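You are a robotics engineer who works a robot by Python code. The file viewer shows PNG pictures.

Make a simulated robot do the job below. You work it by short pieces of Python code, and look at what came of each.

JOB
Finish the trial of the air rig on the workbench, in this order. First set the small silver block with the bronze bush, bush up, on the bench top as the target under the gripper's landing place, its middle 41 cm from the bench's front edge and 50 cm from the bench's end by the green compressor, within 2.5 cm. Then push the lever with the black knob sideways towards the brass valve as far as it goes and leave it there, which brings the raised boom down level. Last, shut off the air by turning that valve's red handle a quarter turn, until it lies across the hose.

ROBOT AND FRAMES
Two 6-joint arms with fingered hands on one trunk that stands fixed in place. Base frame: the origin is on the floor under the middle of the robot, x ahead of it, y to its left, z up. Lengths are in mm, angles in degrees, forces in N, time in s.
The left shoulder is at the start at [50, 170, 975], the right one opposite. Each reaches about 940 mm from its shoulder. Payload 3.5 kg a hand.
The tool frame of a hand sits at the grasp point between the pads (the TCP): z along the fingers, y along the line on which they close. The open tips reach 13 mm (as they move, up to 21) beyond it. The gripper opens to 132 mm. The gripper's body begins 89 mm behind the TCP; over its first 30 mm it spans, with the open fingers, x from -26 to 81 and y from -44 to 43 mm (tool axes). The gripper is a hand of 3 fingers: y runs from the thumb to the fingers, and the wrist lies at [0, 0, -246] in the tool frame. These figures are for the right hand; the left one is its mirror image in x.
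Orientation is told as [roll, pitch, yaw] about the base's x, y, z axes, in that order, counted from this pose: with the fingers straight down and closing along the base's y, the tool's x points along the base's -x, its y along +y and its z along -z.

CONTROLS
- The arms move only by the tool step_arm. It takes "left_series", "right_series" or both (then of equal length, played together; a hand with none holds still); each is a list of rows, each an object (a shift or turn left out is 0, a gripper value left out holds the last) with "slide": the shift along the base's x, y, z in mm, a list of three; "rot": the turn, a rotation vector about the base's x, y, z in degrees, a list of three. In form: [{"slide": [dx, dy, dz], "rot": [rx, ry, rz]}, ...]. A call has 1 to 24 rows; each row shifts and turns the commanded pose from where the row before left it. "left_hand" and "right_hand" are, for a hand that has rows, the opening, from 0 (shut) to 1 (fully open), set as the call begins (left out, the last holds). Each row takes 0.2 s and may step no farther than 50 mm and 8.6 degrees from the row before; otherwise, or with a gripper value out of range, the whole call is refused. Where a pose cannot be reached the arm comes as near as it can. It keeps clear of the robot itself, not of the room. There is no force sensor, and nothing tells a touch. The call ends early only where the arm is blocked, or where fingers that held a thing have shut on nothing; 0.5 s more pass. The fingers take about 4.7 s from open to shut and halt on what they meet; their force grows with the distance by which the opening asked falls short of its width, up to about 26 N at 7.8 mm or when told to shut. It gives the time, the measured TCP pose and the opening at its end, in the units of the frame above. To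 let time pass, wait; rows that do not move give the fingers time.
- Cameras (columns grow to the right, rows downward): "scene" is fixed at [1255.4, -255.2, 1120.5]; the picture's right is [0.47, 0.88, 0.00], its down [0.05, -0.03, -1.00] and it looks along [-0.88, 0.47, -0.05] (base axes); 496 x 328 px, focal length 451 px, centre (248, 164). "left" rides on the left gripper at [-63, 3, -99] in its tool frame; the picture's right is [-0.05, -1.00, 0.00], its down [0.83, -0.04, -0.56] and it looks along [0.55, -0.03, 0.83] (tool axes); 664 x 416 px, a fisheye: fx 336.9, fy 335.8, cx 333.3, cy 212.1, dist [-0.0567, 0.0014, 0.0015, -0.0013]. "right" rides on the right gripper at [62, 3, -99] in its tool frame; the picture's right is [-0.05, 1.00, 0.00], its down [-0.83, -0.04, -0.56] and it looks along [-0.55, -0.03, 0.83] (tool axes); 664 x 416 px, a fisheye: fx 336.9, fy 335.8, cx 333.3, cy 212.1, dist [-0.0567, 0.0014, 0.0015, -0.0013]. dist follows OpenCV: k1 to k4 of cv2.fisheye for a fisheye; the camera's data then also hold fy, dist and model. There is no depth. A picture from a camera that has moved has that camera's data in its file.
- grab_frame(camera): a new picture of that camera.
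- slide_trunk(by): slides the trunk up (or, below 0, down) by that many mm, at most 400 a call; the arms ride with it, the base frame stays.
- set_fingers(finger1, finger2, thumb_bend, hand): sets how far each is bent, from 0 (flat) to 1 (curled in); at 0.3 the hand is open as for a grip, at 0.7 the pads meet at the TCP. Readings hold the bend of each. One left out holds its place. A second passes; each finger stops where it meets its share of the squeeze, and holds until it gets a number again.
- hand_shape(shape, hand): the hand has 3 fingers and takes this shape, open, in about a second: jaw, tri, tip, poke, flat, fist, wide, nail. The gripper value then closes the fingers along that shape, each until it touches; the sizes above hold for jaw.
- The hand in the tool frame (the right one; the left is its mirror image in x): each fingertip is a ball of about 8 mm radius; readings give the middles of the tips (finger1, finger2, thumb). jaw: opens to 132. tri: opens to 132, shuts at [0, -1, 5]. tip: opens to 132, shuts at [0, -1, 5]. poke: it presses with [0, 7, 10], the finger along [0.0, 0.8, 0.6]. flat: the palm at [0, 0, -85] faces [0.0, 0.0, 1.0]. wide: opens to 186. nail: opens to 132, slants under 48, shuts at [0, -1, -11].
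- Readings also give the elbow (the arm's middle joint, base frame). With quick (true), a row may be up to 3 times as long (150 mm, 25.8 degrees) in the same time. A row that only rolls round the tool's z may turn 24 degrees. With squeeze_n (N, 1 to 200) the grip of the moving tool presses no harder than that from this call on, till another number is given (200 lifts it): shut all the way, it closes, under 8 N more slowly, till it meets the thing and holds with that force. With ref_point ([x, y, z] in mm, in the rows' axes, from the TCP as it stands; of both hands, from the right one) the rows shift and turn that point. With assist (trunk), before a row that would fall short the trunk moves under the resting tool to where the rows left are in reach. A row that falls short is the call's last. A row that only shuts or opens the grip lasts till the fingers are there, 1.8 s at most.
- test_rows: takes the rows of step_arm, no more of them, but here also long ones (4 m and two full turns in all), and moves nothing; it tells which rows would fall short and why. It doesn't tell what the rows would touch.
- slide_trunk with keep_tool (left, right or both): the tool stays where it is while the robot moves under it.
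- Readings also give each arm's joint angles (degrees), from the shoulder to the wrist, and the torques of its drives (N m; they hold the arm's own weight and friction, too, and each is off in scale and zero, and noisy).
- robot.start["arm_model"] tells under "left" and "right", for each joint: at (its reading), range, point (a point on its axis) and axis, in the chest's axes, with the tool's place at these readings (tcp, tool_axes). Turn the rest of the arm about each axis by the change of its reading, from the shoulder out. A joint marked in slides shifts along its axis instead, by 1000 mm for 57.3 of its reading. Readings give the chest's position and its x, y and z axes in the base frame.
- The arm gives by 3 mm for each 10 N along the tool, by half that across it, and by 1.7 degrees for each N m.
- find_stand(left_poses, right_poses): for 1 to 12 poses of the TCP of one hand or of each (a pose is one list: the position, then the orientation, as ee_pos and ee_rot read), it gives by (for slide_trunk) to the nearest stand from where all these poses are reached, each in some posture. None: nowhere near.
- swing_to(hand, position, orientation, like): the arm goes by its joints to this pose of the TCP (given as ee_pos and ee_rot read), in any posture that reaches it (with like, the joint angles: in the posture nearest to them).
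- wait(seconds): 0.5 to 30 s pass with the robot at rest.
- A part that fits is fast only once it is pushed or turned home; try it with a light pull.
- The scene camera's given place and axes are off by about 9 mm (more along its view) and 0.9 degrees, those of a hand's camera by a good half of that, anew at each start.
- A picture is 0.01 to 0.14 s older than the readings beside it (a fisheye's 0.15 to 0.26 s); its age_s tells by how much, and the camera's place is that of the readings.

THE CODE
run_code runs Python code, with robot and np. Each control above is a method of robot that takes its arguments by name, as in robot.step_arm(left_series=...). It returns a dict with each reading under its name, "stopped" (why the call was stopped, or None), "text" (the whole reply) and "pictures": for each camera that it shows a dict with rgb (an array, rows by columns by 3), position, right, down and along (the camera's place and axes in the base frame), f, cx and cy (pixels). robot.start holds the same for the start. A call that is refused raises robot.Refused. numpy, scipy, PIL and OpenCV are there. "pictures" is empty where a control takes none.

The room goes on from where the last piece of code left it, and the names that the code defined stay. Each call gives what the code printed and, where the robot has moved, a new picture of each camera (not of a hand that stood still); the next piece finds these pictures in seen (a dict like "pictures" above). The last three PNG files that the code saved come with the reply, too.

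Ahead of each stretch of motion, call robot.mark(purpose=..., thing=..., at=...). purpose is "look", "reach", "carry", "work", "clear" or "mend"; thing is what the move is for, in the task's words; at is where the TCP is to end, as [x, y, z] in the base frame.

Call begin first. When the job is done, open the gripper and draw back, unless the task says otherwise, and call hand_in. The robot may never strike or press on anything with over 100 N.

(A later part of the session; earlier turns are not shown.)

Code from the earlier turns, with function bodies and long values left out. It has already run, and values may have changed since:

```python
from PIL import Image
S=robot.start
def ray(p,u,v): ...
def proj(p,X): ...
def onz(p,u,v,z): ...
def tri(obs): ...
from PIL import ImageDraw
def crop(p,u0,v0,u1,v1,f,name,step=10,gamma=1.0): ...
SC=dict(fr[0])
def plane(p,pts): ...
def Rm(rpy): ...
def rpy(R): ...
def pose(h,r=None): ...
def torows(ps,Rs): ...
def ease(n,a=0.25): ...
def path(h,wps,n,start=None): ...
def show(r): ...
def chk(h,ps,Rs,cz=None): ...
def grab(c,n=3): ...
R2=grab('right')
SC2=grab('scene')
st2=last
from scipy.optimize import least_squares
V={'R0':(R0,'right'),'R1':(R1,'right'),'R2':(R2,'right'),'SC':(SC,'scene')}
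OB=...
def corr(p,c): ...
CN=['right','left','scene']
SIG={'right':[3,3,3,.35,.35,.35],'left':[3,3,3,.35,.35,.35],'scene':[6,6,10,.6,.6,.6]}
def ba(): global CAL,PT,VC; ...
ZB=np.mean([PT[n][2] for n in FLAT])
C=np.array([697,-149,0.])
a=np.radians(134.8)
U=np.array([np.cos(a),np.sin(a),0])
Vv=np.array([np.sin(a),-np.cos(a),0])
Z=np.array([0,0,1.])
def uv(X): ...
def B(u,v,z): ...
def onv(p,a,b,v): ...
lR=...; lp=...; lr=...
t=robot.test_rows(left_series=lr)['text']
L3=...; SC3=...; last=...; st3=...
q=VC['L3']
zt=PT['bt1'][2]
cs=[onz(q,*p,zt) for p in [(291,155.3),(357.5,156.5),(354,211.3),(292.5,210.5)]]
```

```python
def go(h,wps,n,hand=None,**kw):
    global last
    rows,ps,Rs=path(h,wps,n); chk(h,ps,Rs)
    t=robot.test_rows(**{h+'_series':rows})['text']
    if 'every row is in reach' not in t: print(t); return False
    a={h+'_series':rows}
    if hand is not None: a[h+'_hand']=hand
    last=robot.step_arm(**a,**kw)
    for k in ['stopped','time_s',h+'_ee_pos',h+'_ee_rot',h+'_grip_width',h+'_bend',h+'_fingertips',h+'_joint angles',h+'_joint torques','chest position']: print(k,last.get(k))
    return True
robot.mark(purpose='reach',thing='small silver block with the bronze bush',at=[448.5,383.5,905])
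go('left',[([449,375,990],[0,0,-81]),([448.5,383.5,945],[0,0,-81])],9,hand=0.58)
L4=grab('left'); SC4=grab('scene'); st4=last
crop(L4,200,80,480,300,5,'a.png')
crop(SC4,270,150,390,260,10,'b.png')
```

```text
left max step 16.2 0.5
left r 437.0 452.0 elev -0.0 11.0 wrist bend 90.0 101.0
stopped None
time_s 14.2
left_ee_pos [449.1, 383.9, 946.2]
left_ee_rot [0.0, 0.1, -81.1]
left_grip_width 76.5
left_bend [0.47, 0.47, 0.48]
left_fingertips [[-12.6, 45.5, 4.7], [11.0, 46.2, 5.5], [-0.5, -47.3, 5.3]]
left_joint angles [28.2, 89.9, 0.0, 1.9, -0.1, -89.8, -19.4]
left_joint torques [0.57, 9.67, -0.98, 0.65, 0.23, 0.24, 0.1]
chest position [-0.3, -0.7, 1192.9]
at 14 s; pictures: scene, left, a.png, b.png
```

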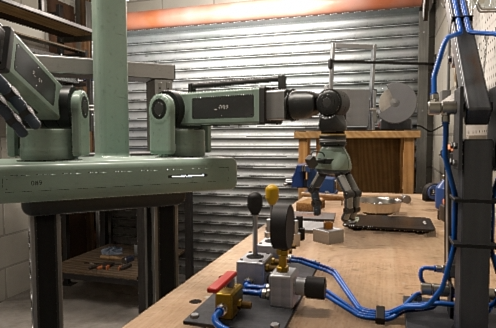

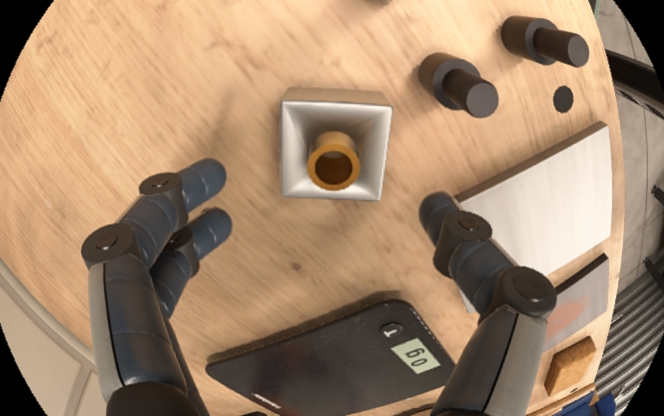

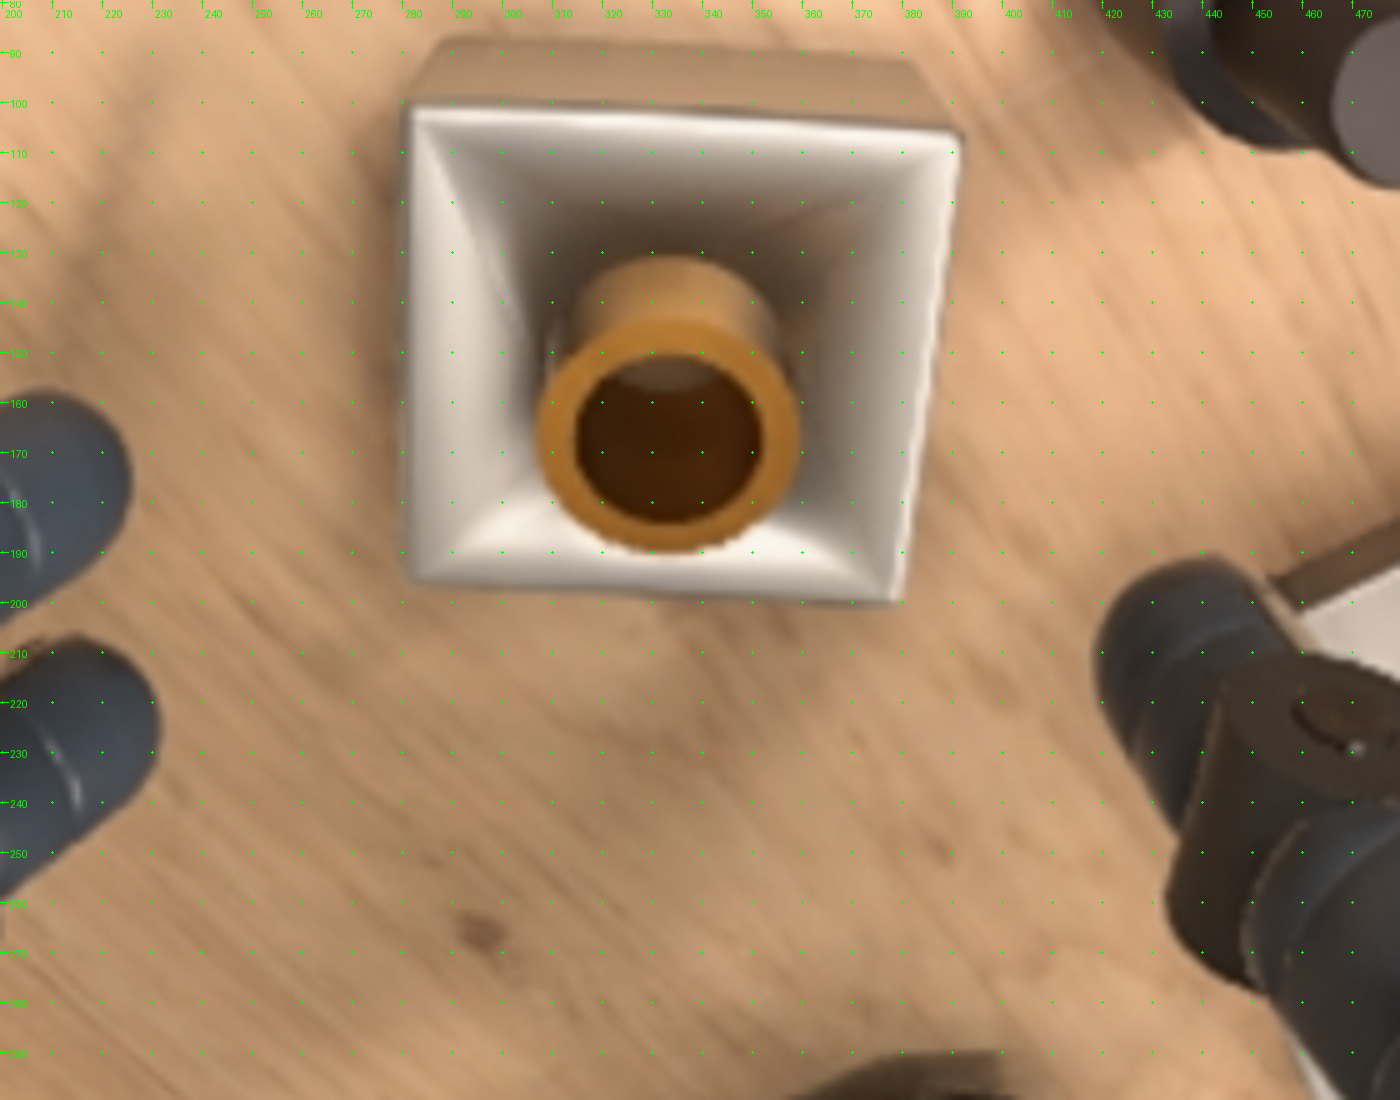

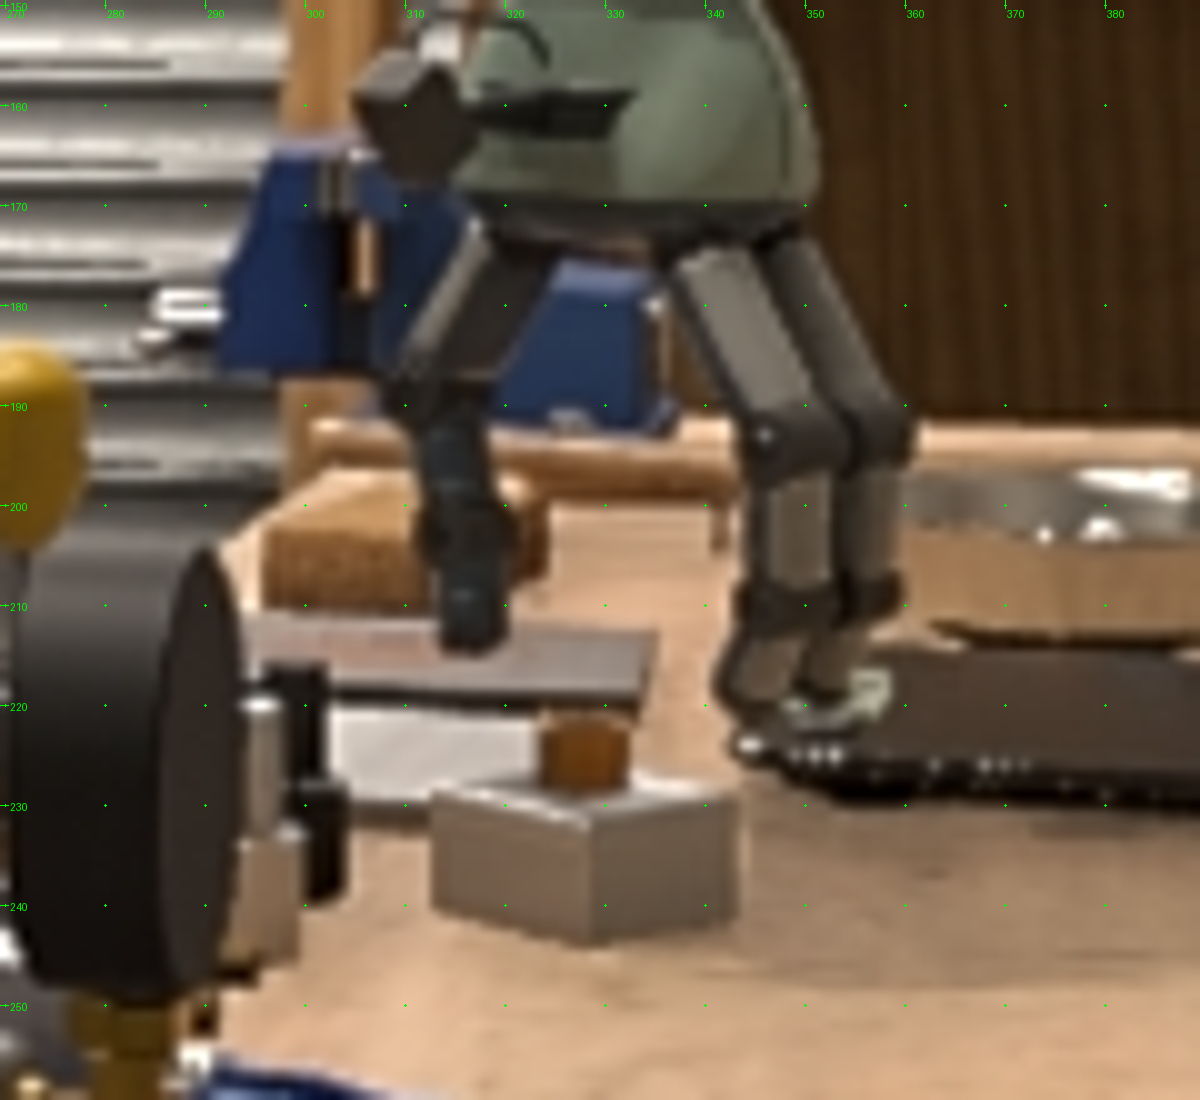

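```python
def tips(h,r):
    p,R=pose(h,r); return [p+R@np.array(t) for t in r[h+'_fingertips']]
V['L4']=(L4,'left')
OB['bt1']['L4']=(280.5,99.7);OB['bt2']['L4']=(393,105);OB['bt3']['L4']=(281,196);OB['bb1']['L4']=(287.5,86.7);OB['bb2']['L4']=(382,91.3);OB['bush']['L4']=(333.3,167.5)
OB['bt4']={'L3':(354,211.3),'L4':(380.5,200.5)}
OB['pinB']['L4']=(482,99.5)
OB['h5']={'L3':(488,134.5),'L4':(563,99)}
FLAT=['h1','h2','h3','h5','bb1','bb2']
T=tips('left',st4)
KN=[('SC',T[0],(344.7,218),1.0),('SC',T[1],(353,216.8),1.0),('SC',T[2],(316.7,211.5),1.0),('L4',T[0],(208,175.5),3),('L4',T[1],(215,223),3),('L4',T[2],(435.5,210),3)]
for v,X,q,s in KN: print(v,proj(corr(V[v][0],CAL[V[v][1]]),X)-q)
# (view, pixel, which edge) on the bench top's rim
ED=[('R2',q,'v') for q in [(300,84.5),(350,95),(400,107.5),(450,122.5),(500,140)]]+[('SC',q,'v') for q in [(122,327),(237,242),(300,197)]]+[('L3',q,'v') for q in [(483.7,0),(515,62),(539,128),(568,250)]]+[('R2',q,'u') for q in [(255.3,80),(245.7,120),(234.7,180),(227,243)]]
def ba(verbose=True):
    global CAL,PT,VC,C,U,Vv,ZB
    names=list(OB); vn=list(V)
    X0=[tri([(V[v][0],*q) for v,q in OB[n].items()])[0] for n in names]
    def un(x):
        b=x[:4];x=x[4:]
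        cal={c:x[6*i:6*i+6] for i,c in enumerate(CN)}; k=18
        pv={v:x[k+6*i:k+6*i+6] for i,v in enumerate(vn)}; k+=6*len(vn)
        return b,cal,pv,dict(zip(names,x[k:].reshape(-1,3)))
    def f(x):
        b,cal,pv,pt=un(x); r=[cal[c]/SIG[c] for c in CN]+[pv[v]/[.6,.6,.6,.1,.1,.1] for v in vn]
        vc={v:corr(V[v][0],cal[V[v][1]]+pv[v]) for v in vn}
        for n in names:
            for v,q in OB[n].items(): r.append((proj(vc[v],pt[n])-q)/0.7)
        for v,X,q,s in KN: r.append((proj(vc[v],X)-q)/s)
        z=np.array([pt[n][2] for n in FLAT]); r.append((z-b[2])/0.5)
        r.append((pt['bk'][:2]-pt['bb'][:2])/1.5)
        a=np.radians(b[3]); u_=np.array([np.cos(a),np.sin(a),0]); v_=np.array([np.sin(a),-np.cos(a),0])
        for v,q,w in ED:
            c0=b[:3]+(v_ if w=='v' else u_)*1-Z*1
            n=np.cross(c0-vc[v]['position'],u_ if w=='v' else v_); n/=np.linalg.norm(n)
            r.append([ray(vc[v],*q)@n*vc[v]['f']/0.9])
        return np.concatenate(r)
    s=least_squares(f,np.r_[698,-148,879,134.5,np.zeros(18+6*len(vn)),np.ravel(X0)],loss='soft_l1')
    b,CAL,pv,PT=un(s.x); VC={v:corr(V[v][0],CAL[V[v][1]]+pv[v]) for v in vn}
    cov=np.linalg.inv(s.jac.T@s.jac); print('bench',np.round(b,2).tolist(),np.sqrt(np.diag(cov))[:4].round(2).tolist(),'edge res',s.fun[-len(ED):])
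    C=np.array([b[0],b[1],0]); ZB=b[2]; a=np.radians(b[3]); U=np.array([np.cos(a),np.sin(a),0]); Vv=np.array([np.sin(a),-np.cos(a),0])
    for c in CN: print(c,np.round(CAL[c],2).tolist())
    if verbose:
        for n in names: print(n,PT[n],uv(PT[n]),{v:np.round(proj(VC[v],PT[n])-q,1).tolist() for v,q in OB[n].items()})
    print([np.round(proj(VC[v],X)-q,1).tolist() for v,X,q,s in KN])
ba()
print('block',np.mean([PT[k] for k in ('bt1','bt2','bt3','bt4')],0),'target',B(500,410,ZB))
```

```text
SC [-4.8 -0.7]
SC [-5.7 -0.3]
SC [-3.6 -0.1]
L4 [-2.6 -9.9]
L4 [-2.2 -4.5]
L4 [19.8 -5.9]
bench [697.83, -151.13, 881.03, 134.88] [2.05, 1.66, 1.49, 0.22] edge res [-0.4 -0.3 -0.3 -0.1  0.2  0.7 -1.1 -0.7 -0.1 -0.   1.3 -0.2 -0.4  0.4
  0.5 -0.6]
right [0.46, 0.84, -0.76, 0.3, 0.28, -0.02]
left [4.69, -1.93, -11.25, 1.18, 0.24, 0.02]
scene [-4.37, 0.09, 1.82, -0.52, -0.29, 0.08]
h1 [651.  -26.1 881. ] [121.6  55.  881. ] {'R1': [0.0, 0.1], 'R2': [-0.1, -0.3], 'SC': [0.1, -0.2]}
h2 [567.   57.9 881.1] [240.4  54.8 881.1] {'R1': [-0.2, -0.1], 'R2': [-0.1, -0.3], 'R0': [0.2, -0.1]}
h3 [482.1 144.1 881.1] [361.5  55.5 881.1] {'R1': [-0.1, -0.1], 'R2': [0.1, 0.0]}
bk [ 642.4   77.2 1018.3] [ 200.9  121.8 1018.3] {'R1': [0.0, 0.2], 'R2': [0.2, -0.2], 'SC': [0.1, 0.1]}
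yk [ 564.9  154.3 1019.1] [ 310.3  121.3 1019.1] {'R1': [-0.1, 0.1], 'R2': [0.1, -0.1], 'SC': [0.0, 0.0]}
bb [641.8  77.4 931.4] [201.5 121.6 931.4] {'R2': [0.3, 0.2], 'SC': [0.1, -0.0], 'R0': [-0.3, 0.2], 'R1': [0.0, -0.4]}
gauge [724.6  60.5 994.7] [131.1 168.3 994.7] {'R1': [0.1, -0.0], 'R2': [-0.1, 0.0]}
pc [719.1 -69.2 885. ] [ 43.   72.9 885. ] {'R1': [0.1, 0.4], 'R2': [0.1, -0.1], 'SC': [-0.1, 0.4]}
pc2 [495.7 155.3 885.6] [359.8  73.  885.6] {'R1': [0.2, -0.0], 'R2': [-0.2, 0.1]}
bolt [718.9 -53.9 890.4] [ 54.   83.5 890.4] {'R1': [-0.3, 0.4], 'R2': [0.4, -0.4], 'SC': [0.1, 0.2]}
ct [ 696.6 -148.1  878.8] [  3.    1.3 878.8] {'R1': [-0.4, -0.0], 'R2': [0.7, 0.1]}
cb [ 698.1 -146.4  831.3] [  3.1   3.5 831.3] {'R1': [0.4, -0.4], 'R2': [-0.2, 0.4], 'R0': [-0.1, 0.3]}
redtip [770.1 -51.7 937.4] [ 19.5 121.4 937.4] {'R1': [-0.0, 0.5], 'R2': [0.3, 0.3], 'SC': [-0.2, 0.9]}
redtail [717.    0.8 937.3] [ 94.1 120.8 937.3] {'R1': [0.2, -0.1], 'R2': [-0.3, -0.2], 'SC': [0.1, -0.4]}
stem [724.5  -5.5 926.8] [ 84.4 121.7 926.8] {'R1': [-0.0, -0.9], 'R2': [-0.2, 0.0], 'SC': [0.0, -0.9]}
bt1 [474.7 353.4 910.1] [514.9 197.9 910.1] {'L3': [0.1, -0.4], 'SC': [0.1, -0.2], 'L4': [-0.1, 0.2]}
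bt2 [426.4 345.9 909. ] [543.8 158.4 909. ] {'L3': [0.1, -0.7], 'SC': [-0.1, -0.3], 'L4': [-0.1, 0.3]}
bt3 [467.6 401.4 909.8] [553.9 226.7 909.8] {'L3': [0.2, -0.2], 'SC': [0.1, -0.0], 'L4': [-0.1, 0.1]}
bb1 [475.3 353.2 881.2] [514.4 198.2 881.2] {'L3': [0.0, 0.2], 'SC': [0.1, 0.4], 'R2': [-0.1, -0.5], 'L4': [0.0, -0.1]}
bb2 [427.1 345.8 881. ] [543.1 158.8 881. ] {'L3': [-1.0, -0.2], 'SC': [-0.0, -0.2], 'L4': [0.4, 0.1]}
bush [447.1 373.9 925.5] [548.9 192.8 925.5] {'L3': [-0.4, 0.3], 'SC': [0.1, 0.1], 'L4': [0.2, -0.1]}
pinS [442.1 286.3 936.2] [490.4 127.5 936.2] {'L3': [-0.1, 0.1], 'SC': [-0.5, 0.0]}
pinB [399.6 328.3 935.4] [550.2 127.  935.4] {'L3': [0.3, -0.3], 'SC': [0.2, -0.6], 'L4': [-0.2, 0.1]}
bt4 [418.4 395.3 907. ] [584.4 187.5 907. ] {'L3': [0.1, 0.3], 'L4': [-0.1, -0.2]}
h5 [314.2 312.3 881. ] [599.1  55.2 881. ] {'L3': [0.0, 0.3], 'L4': [0.0, -0.2]}
[[-0.7, -0.1], [-1.6, 0.3], [0.3, 0.3], [-1.2, -0.8], [-1.5, 0.8], [4.6, 0.3]]
block [446.8 374.  909. ] target [635.5 492.5 881. ]
at 14 s; pictures: none, as the robot has not moved
```

```python
def overlay(p,cams,T,box,f,name,r=8):
    u0,v0,u1,v1=box
    a=(255*(p['rgb'][v0:v1,u0:u1]/255.)**0.7).astype(np.uint8)
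    im=Image.fromarray(a).resize(((u1-u0)*f,(v1-v0)*f),Image.BICUBIC); d=ImageDraw.Draw(im)
    for cam,col in zip(cams,[(255,0,0),(0,255,0),(0,128,255)]):
        for X in T:
            w=X-cam['position'];w/=np.linalg.norm(w);e1=np.cross(w,[0.1,0.2,1]);e1/=np.linalg.norm(e1);e2=np.cross(w,e1)
            q=proj(cam,np.array([X+r*(np.cos(t)*e1+np.sin(t)*e2) for t in np.linspace(0,6.3,40)]))
            d.line([tuple((x-[u0,v0]+.5)*f) for x in q],fill=col)
    if name: im.save(name)
    return im
def stack(ims,name):
    W=max(i.width for i in ims);o=Image.new('RGB',(W,sum(i.height for i in ims)));y=0
    for i in ims:o.paste(i,(0,y));y+=i.height
    o.save(name)
stack([overlay(L3,[L3,VC['L3']],tips('left',st3),(100,135,560,260),3,None),overlay(L4,[L4,VC['L4']],tips('left',st4),(100,135,560,260),3,None),overlay(R2,[R2,VC['R2']],tips('right',st2),(100,135,560,260),3,None)],'a.png')
overlay(SC4,[SC4,VC['SC']],tips('left',st4),(290,170,380,250),12,'b.png')
stack([overlay(SC3,[SC3,VC['SC']],tips('left',st3),(250,150,380,205),8,None),overlay(SC,[SC,VC['SC']],tips('right',S),(0,240,130,295),8,None),overlay(SC2,[SC2,VC['SC']],tips('right',st2),(0,90,130,145),8,None)],'c.png')
```

```text
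at 14 s; pictures: a.png, b.png, c.png
```

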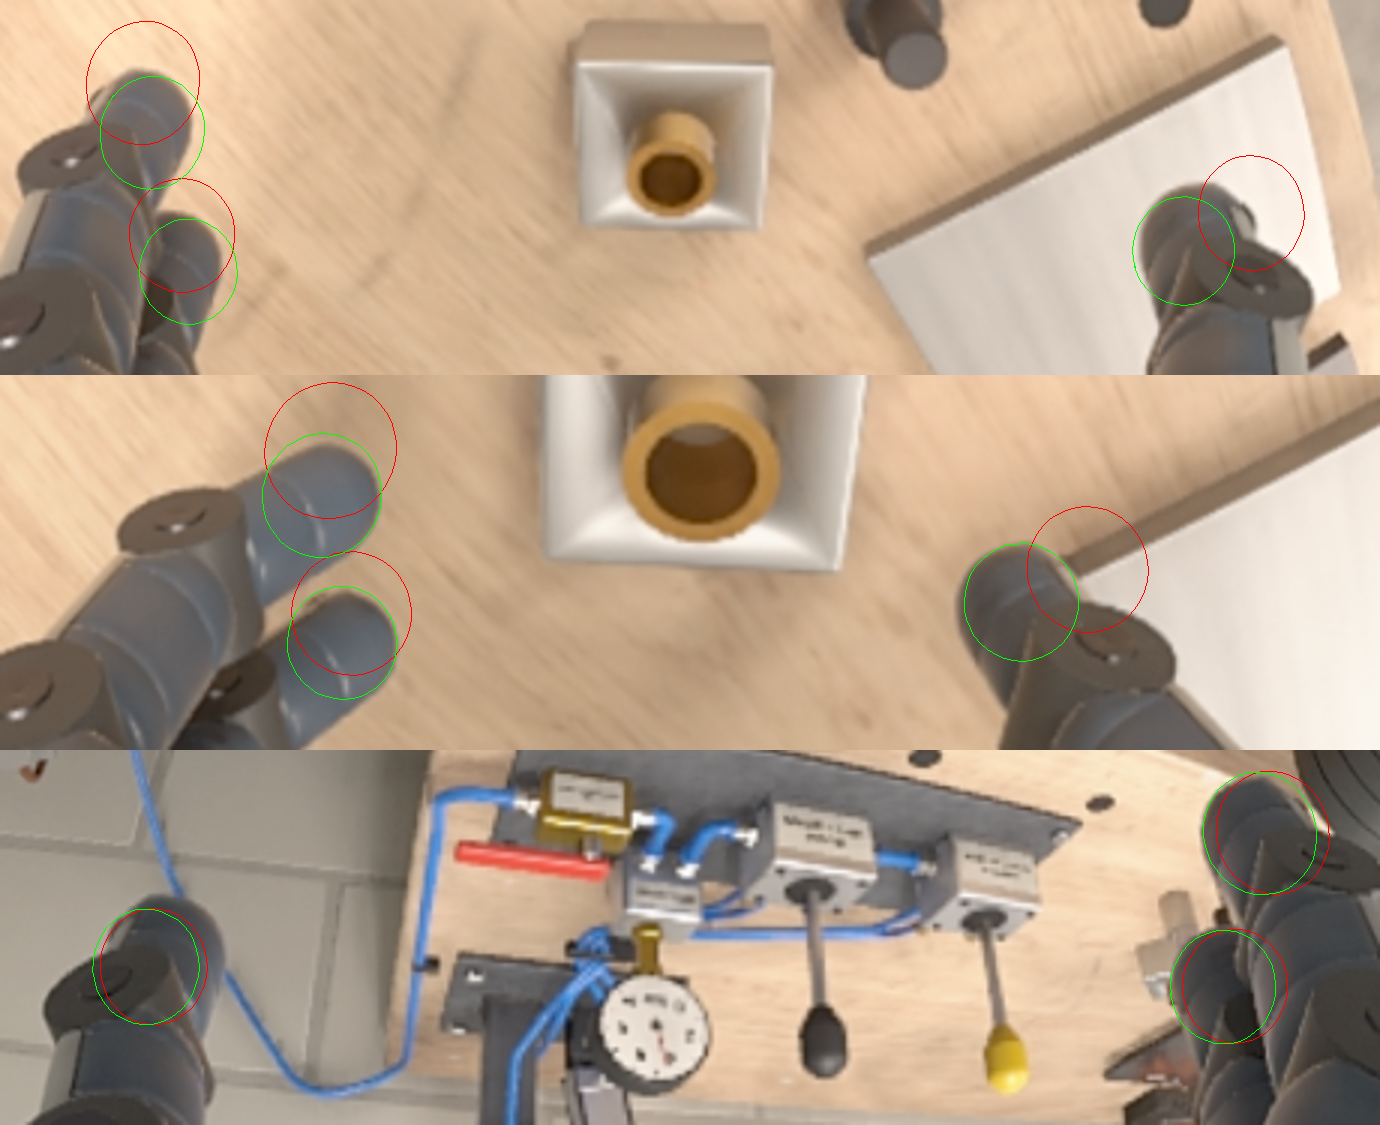

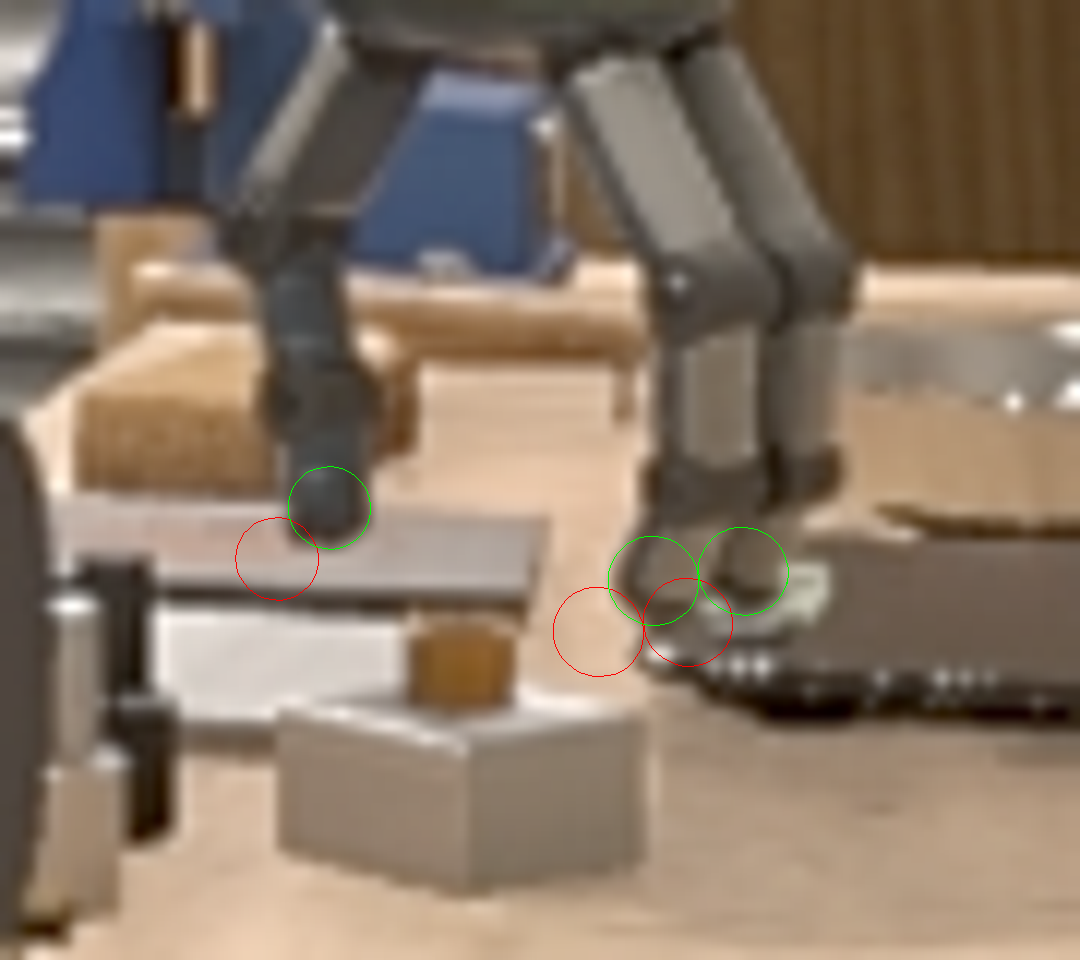

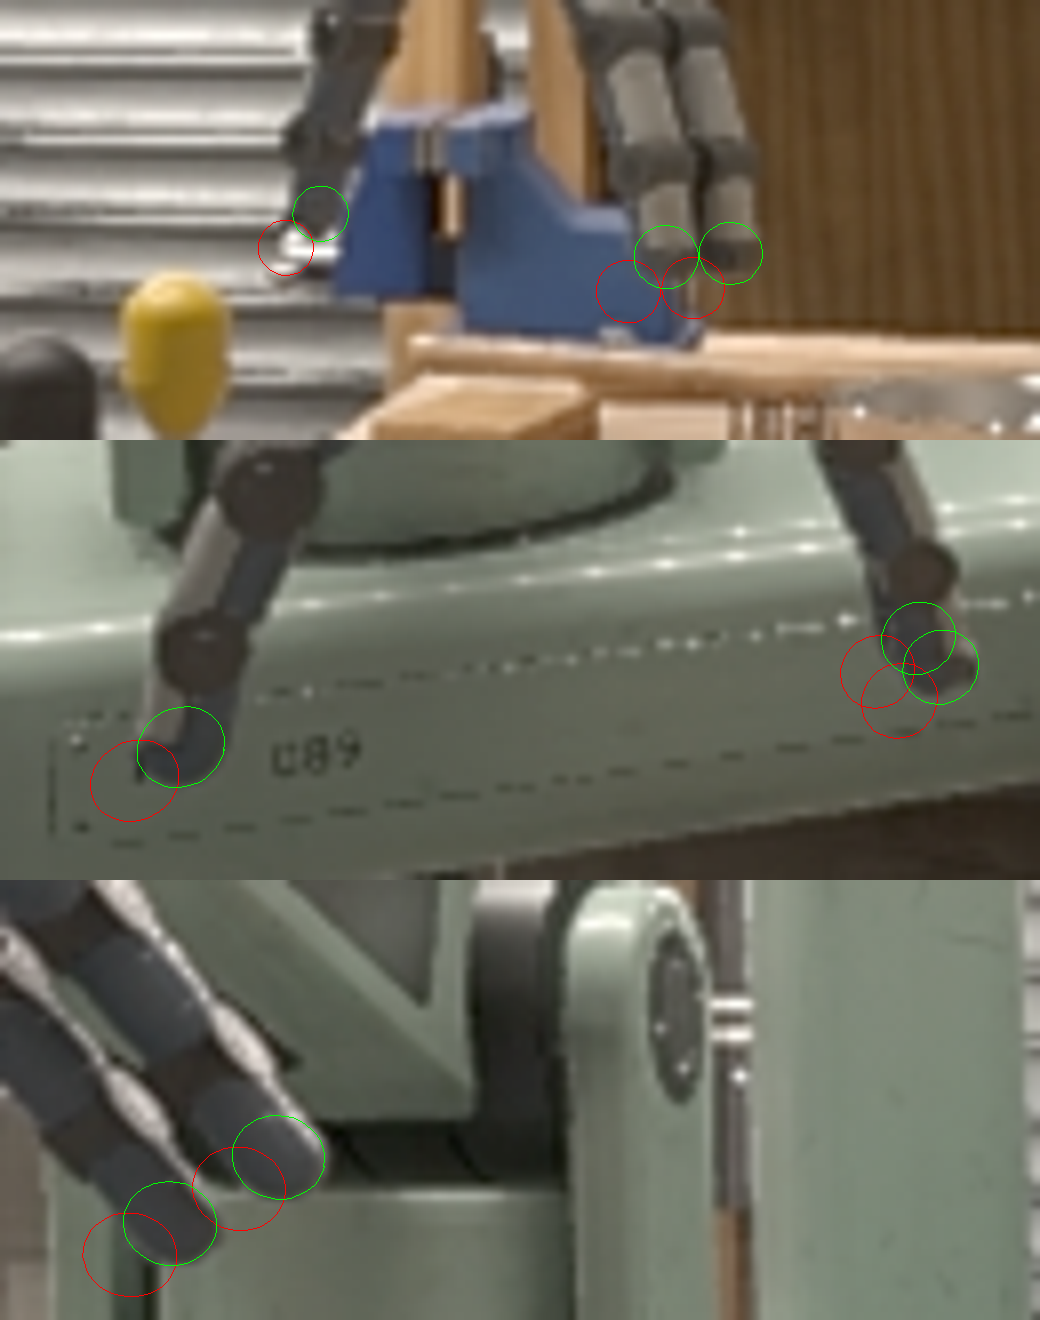

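```python
robot.mark(purpose='reach',thing='small silver block with the bronze bush',at=[447.3,374.5,900])
go('left',[([447.6,376,922],[0,0,-81]),([447.3,374.5,900],[0,0,-81])],6)
print(uv(np.array(tips('left',last))))
if last['stopped'] is None:
    last=robot.step_arm(left_series=[{}],left_hand=0.0,squeeze_n=22)
    for k in ['stopped','time_s','left_ee_pos','left_ee_rot','left_grip_width','left_bend','left_fingertips','left_joint torques']: print(k,last[k])
L5=grab('left');st5=last
```

```text
left max step 9.7 0.1
left r 448.0 453.0 elev -6.0 -0.0 wrist bend 84.0 90.0
stopped None
time_s 15.8
left_ee_pos [446.4, 374.5, 897.9]
left_ee_rot [0.0, 0.1, -81.2]
left_grip_width 76.5
left_bend [0.47, 0.47, 0.48]
left_fingertips [[-12.6, 45.5, 4.7], [11.0, 46.2, 5.5], [-0.5, -47.3, 5.3]]
left_joint angles [27.2, 83.9, 0.0, 1.7, -0.1, -83.9, -18.3]
left_joint torques [1.06, 9.0, -0.09, -2.03, 0.22, 0.23, 0.06]
chest position [-0.3, -0.7, 1192.9]
[[512.9 222.1 893.2]
 [531.6 236.6 892.4]
 [577.3 154.2 892.6]]
stopped None
time_s 17.6
left_ee_pos [446.2, 374.6, 897.6]
left_ee_rot [0.0, 0.1, -81.2]
left_grip_width 45.0
left_bend [0.56, 0.56, 0.56]
left_fingertips [[-12.4, 30.8, 5.6], [11.8, 31.3, 5.2], [-0.2, -31.1, 4.5]]
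left_joint torques [1.08, 10.12, -0.36, -2.24, 0.17, 0.21, 0.13]
at 18 s; pictures: scene, left
```

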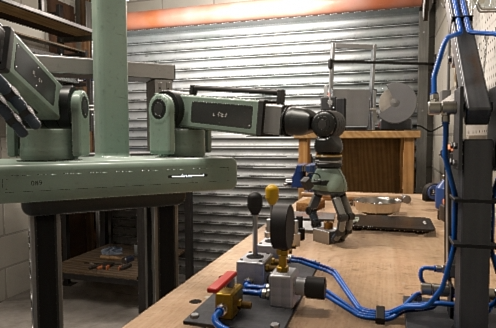

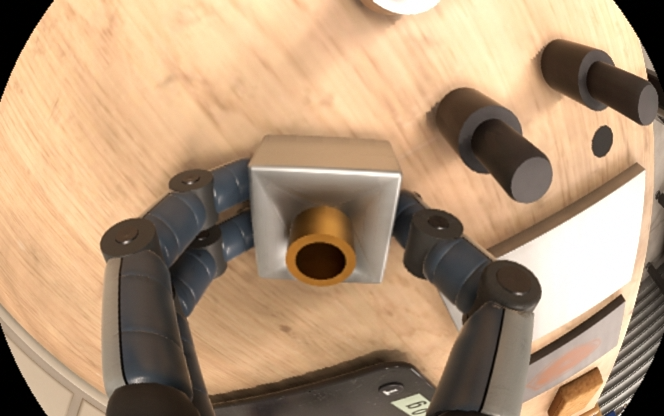

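```python
q=corr(L5,CAL['left'])
bush=onz(q,320.7,260,925.5); print('bush in grip',bush,bush-np.array(last['left_ee_pos']))
off=bush-np.array(last['left_ee_pos']); off[2]=0
tg=B(500,410,897.6)-off; print(tg)
p0=np.array(last['left_ee_pos']); e=[0,0.1,-81.2]
robot.mark(purpose='carry',thing='small silver block with the bronze bush',at=tg.round(1).tolist())
d=tg-p0
go('left',[(p0+0.02*d+[0,0,28],e),(p0+0.25*d+[0,0,55],e),(p0+0.75*d+[0,0,55],e),(p0+0.985*d+[0,0,25],e),(tg,e)],17)
L6=grab('left');SC6=grab('scene');R6=grab('right');st6=last
crop(SC6,370,170,490,280,9,'a.png')
crop(R6,380,190,500,300,9,'b.png')
```

```text
bush in grip [446.3 374.1 925.5] [ 0.1 -0.5 27.9]
[635.4 493.  897.6]
left max step 23.6 0.0
left r 448.0 670.0 elev -6.0 1.0 wrist bend 84.0 91.0
stopped None
time_s 21.4
left_ee_pos [637.6, 493.4, 899.5]
left_ee_rot [0.0, 0.1, -81.2]
left_grip_width 44.5
left_bend [0.57, 0.56, 0.56]
left_fingertips [[-11.9, 29.9, 5.3], [12.2, 29.4, 4.9], [-0.2, -31.1, 4.5]]
left_joint angles [28.8, 86.0, 0.0, 14.4, -0.1, -85.9, -19.9]
left_joint torques [1.18, 15.46, -0.3, -1.87, 0.23, 0.25, 0.08]
chest position [0.1, -0.4, 1192.9]
at 21 s; pictures: scene, left, a.png, b.png
```

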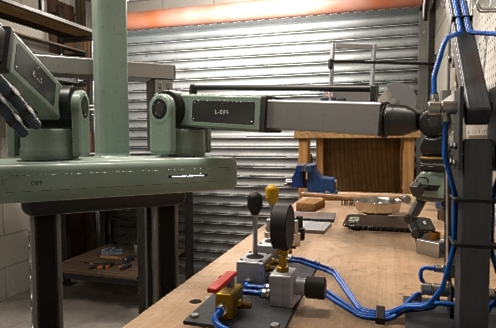

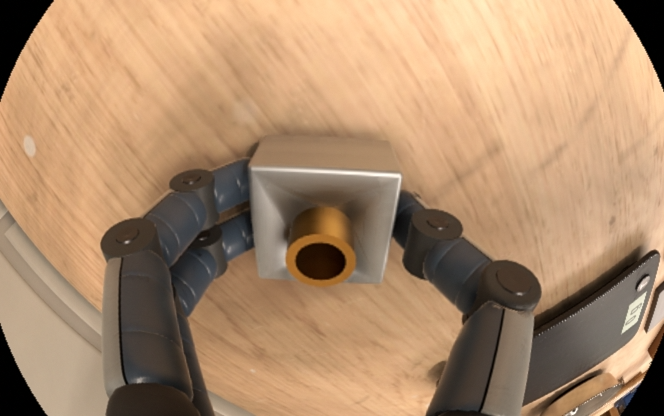

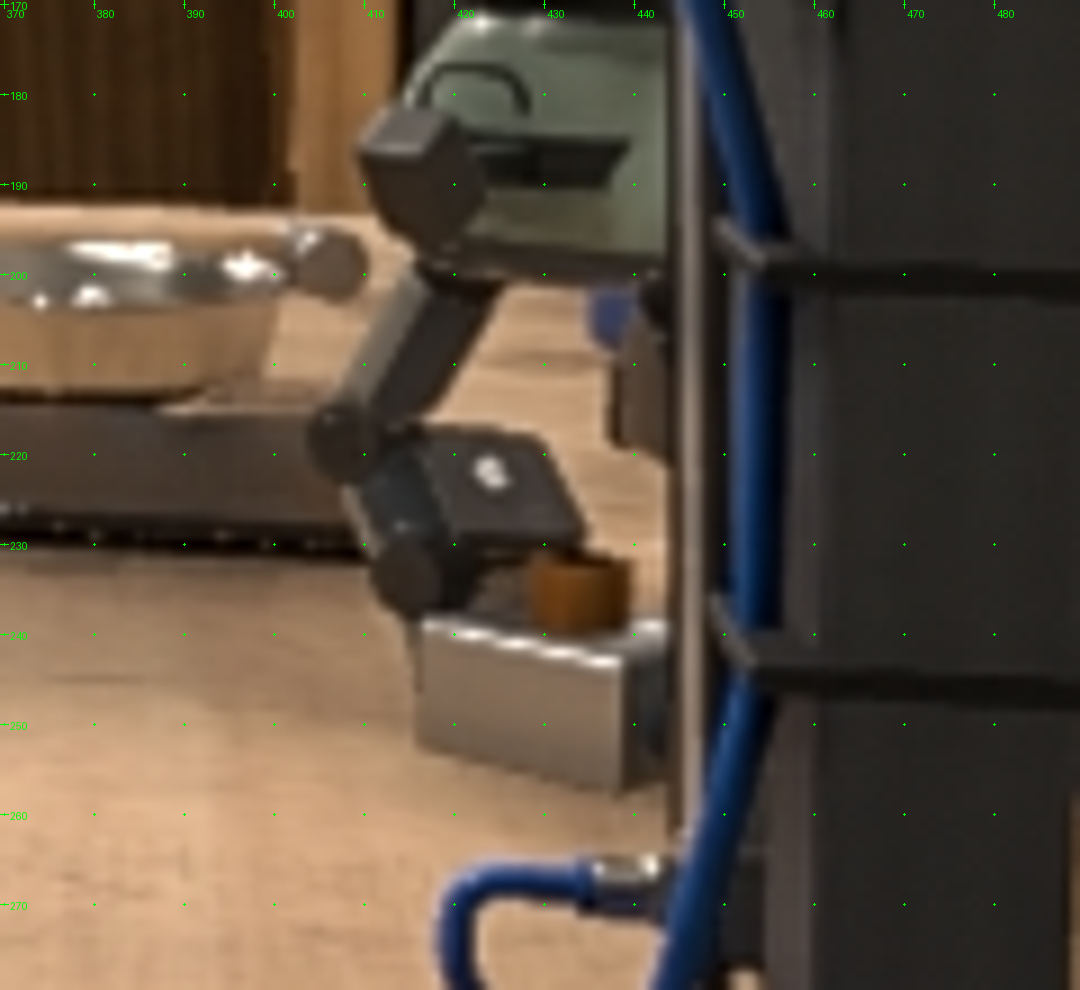

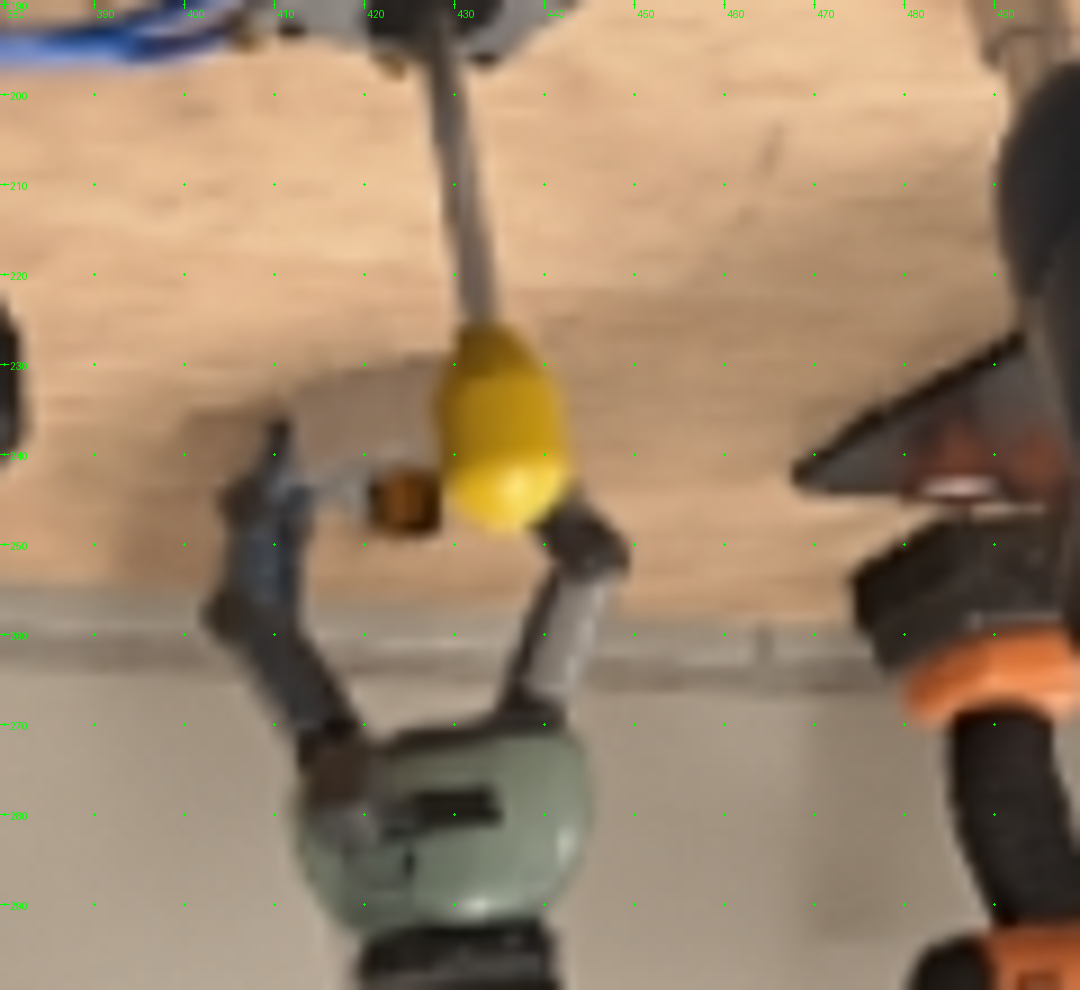

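```python
X,res=tri([(VC['SC'],434,231.7),(corr(R6,CAL['right']),424.8,248)]);print('bush by cameras',uv(X),res,'by arm',uv(np.array(last['left_ee_pos'])+off))
last=robot.step_arm(left_series=[{'slide':[-0.8,-0.2,-1.5]},{'slide':[-0.2,0,-1.0]}]);print(last['left_ee_pos'],last['left_joint torques'])
robot.mark(purpose='clear',thing='small silver block with the bronze bush',at=[480,340,1040])
last=robot.step_arm(left_series=[{}],left_hand=0.58);print(last['left_ee_pos'],last['left_grip_width'],last['stopped'])
p0=np.array(last['left_ee_pos'])
go('left',[(p0+[-1,-2,55],e),(p0+[-35,-35,105],e),([480,340,1040],e)],13)
L7=grab('left');SC7=grab('scene');R7=grab('right');st7=last
crop(SC7,390,210,470,280,12,'a.png')
crop(L7,0,0,664,416,2,'b.png',50)
print(proj(corr(L7,CAL['left']),B(500,410,925)))
```

```text
bush by cameras [501.  410.7 926.6] [array([ 0.1, -0.4]), array([-0. , -0.3])] by arm [498.8 411.9 899.5]
[637.5, 492.1, 898.6] [1.59, 13.36, -0.7, -2.74, 0.26, -0.08, 0.1]
[636.4, 492.4, 896.2] 76.3 None
left max step 31.1 0.0
left r 472.0 671.0 elev -4.0 11.0 wrist bend 86.0 101.0
stopped None
time_s 26.2
left_ee_pos [479.7, 339.5, 1040.7]
left_ee_rot [0.1, 0.2, -81.2]
left_grip_width 76.4
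left_bend [0.47, 0.47, 0.47]
left_fingertips [[-12.2, 45.6, 5.2], [11.5, 47.0, 5.7], [-0.3, -47.7, 4.0]]
left_joint angles [21.6, 101.5, 0.0, 2.9, -0.1, -101.4, -12.8]
left_joint torques [0.93, 10.19, -0.57, 5.13, 0.29, 0.01, 0.15]
chest position [-0.3, -0.8, 1192.9]
[140.7 249.7]
at 26 s; pictures: scene, left, a.png, b.png
```

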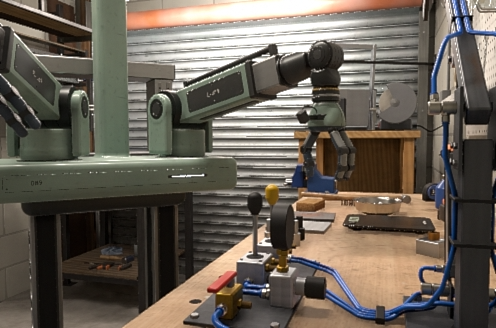

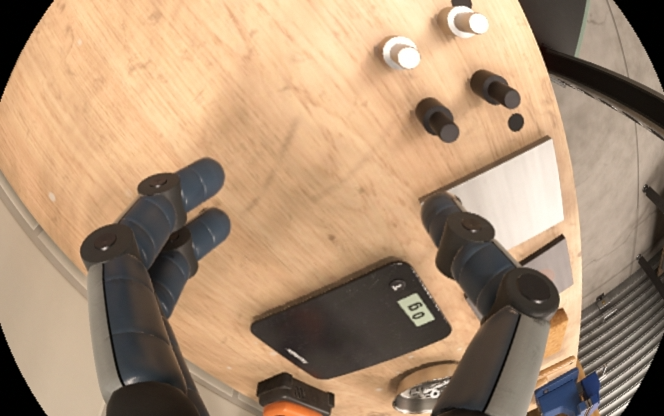

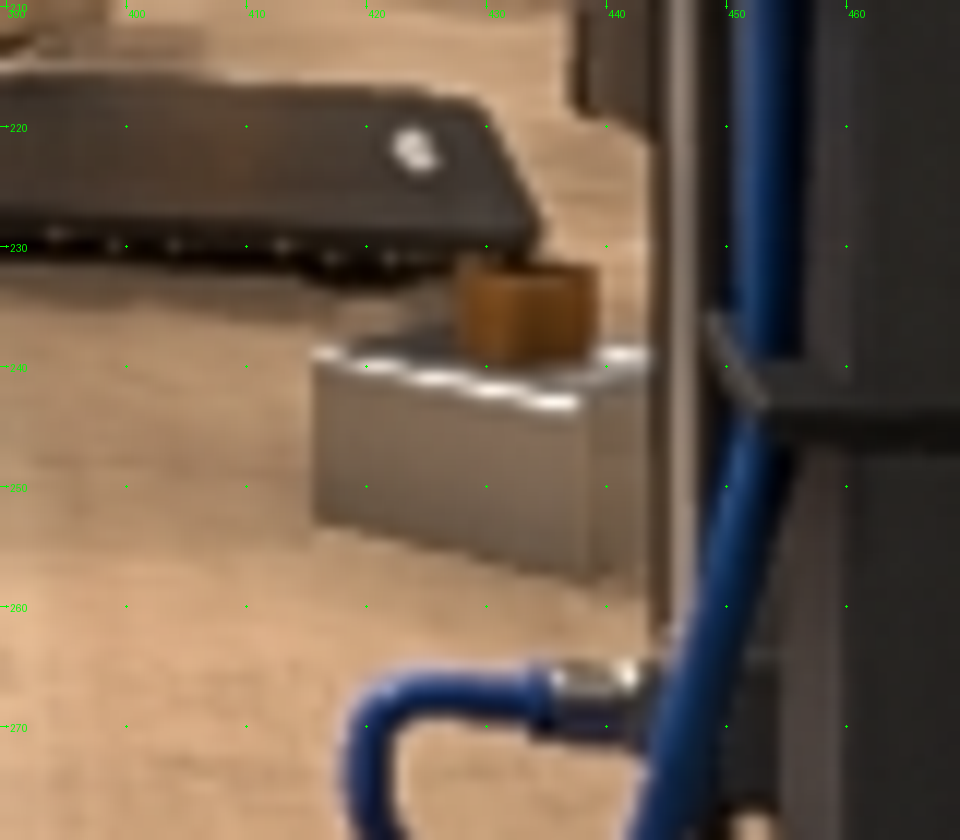

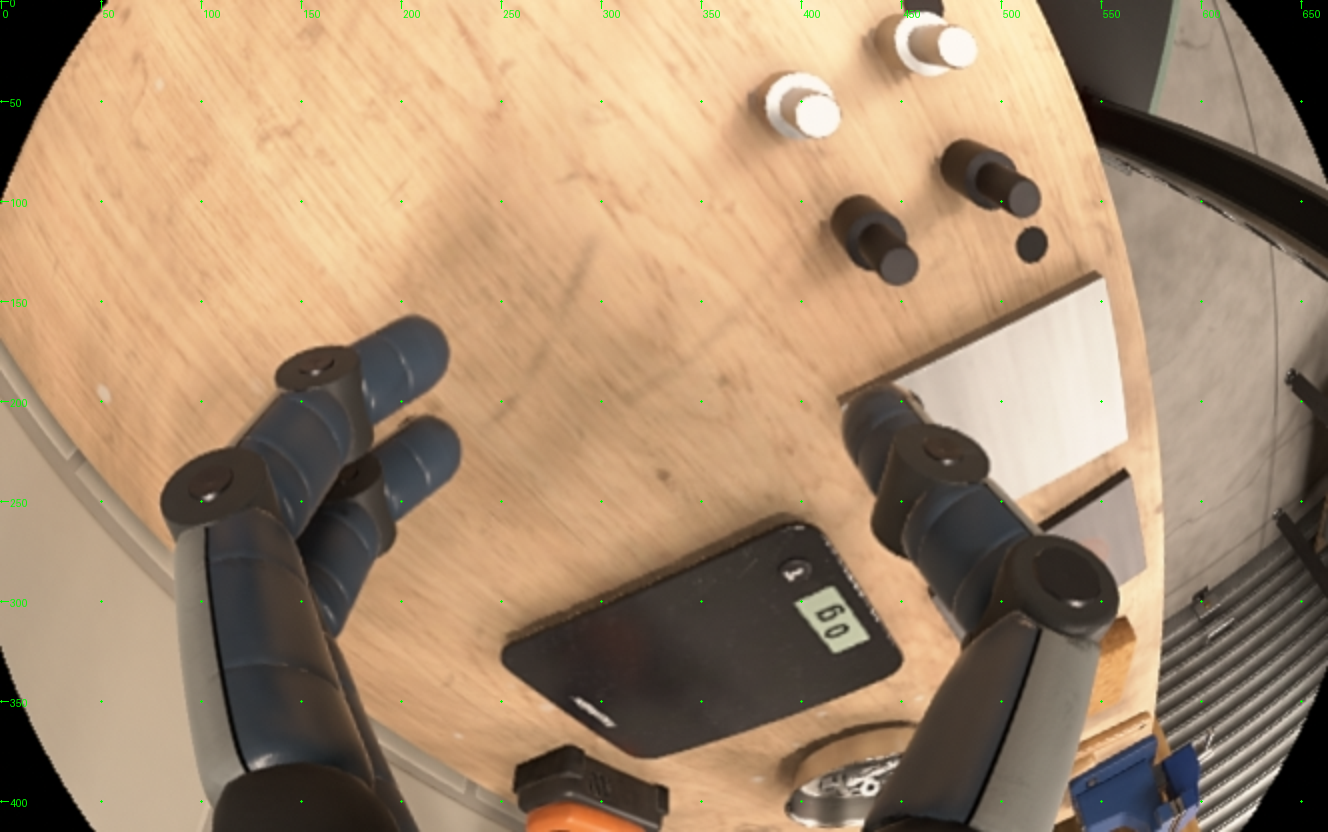

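```python
tg=B(186,112,1062)
robot.mark(purpose='reach',thing='lever with the black knob',at=B(186,122,1020).round(1).tolist())
go('right',[(B(110,10,1110),[0,-20,53]),(tg,[0,-8,45])],13,hand=0.5)
R8=grab('right');SC8=grab('scene');st8=last
print(uv(np.array(last['right_ee_pos'])))
crop(R8,0,0,664,416,2,'a.png',50)
overlay(SC8,[VC['SC']],tips('right',last),(180,110,340,300),6,'b.png')
```

```text
right max step 33.3 3.5
right r 517.0 618.0 elev 11.0 17.0 wrist bend 92.0 105.0
stopped None
time_s 29.7
right_ee_pos [645.4, 61.8, 1063.0]
right_ee_rot [0.1, -8.2, 45.1]
right_grip_width 66.0
right_bend [0.5, 0.5, 0.5]
right_fingertips [[12.0, 40.4, 4.9], [-11.7, 40.8, 5.2], [0.1, -41.6, 4.4]]
right_joint angles [-19.8, 100.7, 0.0, 11.3, 3.5, -93.3, -114.8]
right_joint torques [0.59, 14.86, -1.4, 4.31, 0.14, 0.22, -0.03]
chest position [-0.1, -0.2, 1192.9]
[ 187.9  113.1 1063. ]
at 30 s; pictures: scene, right, a.png, b.png
```

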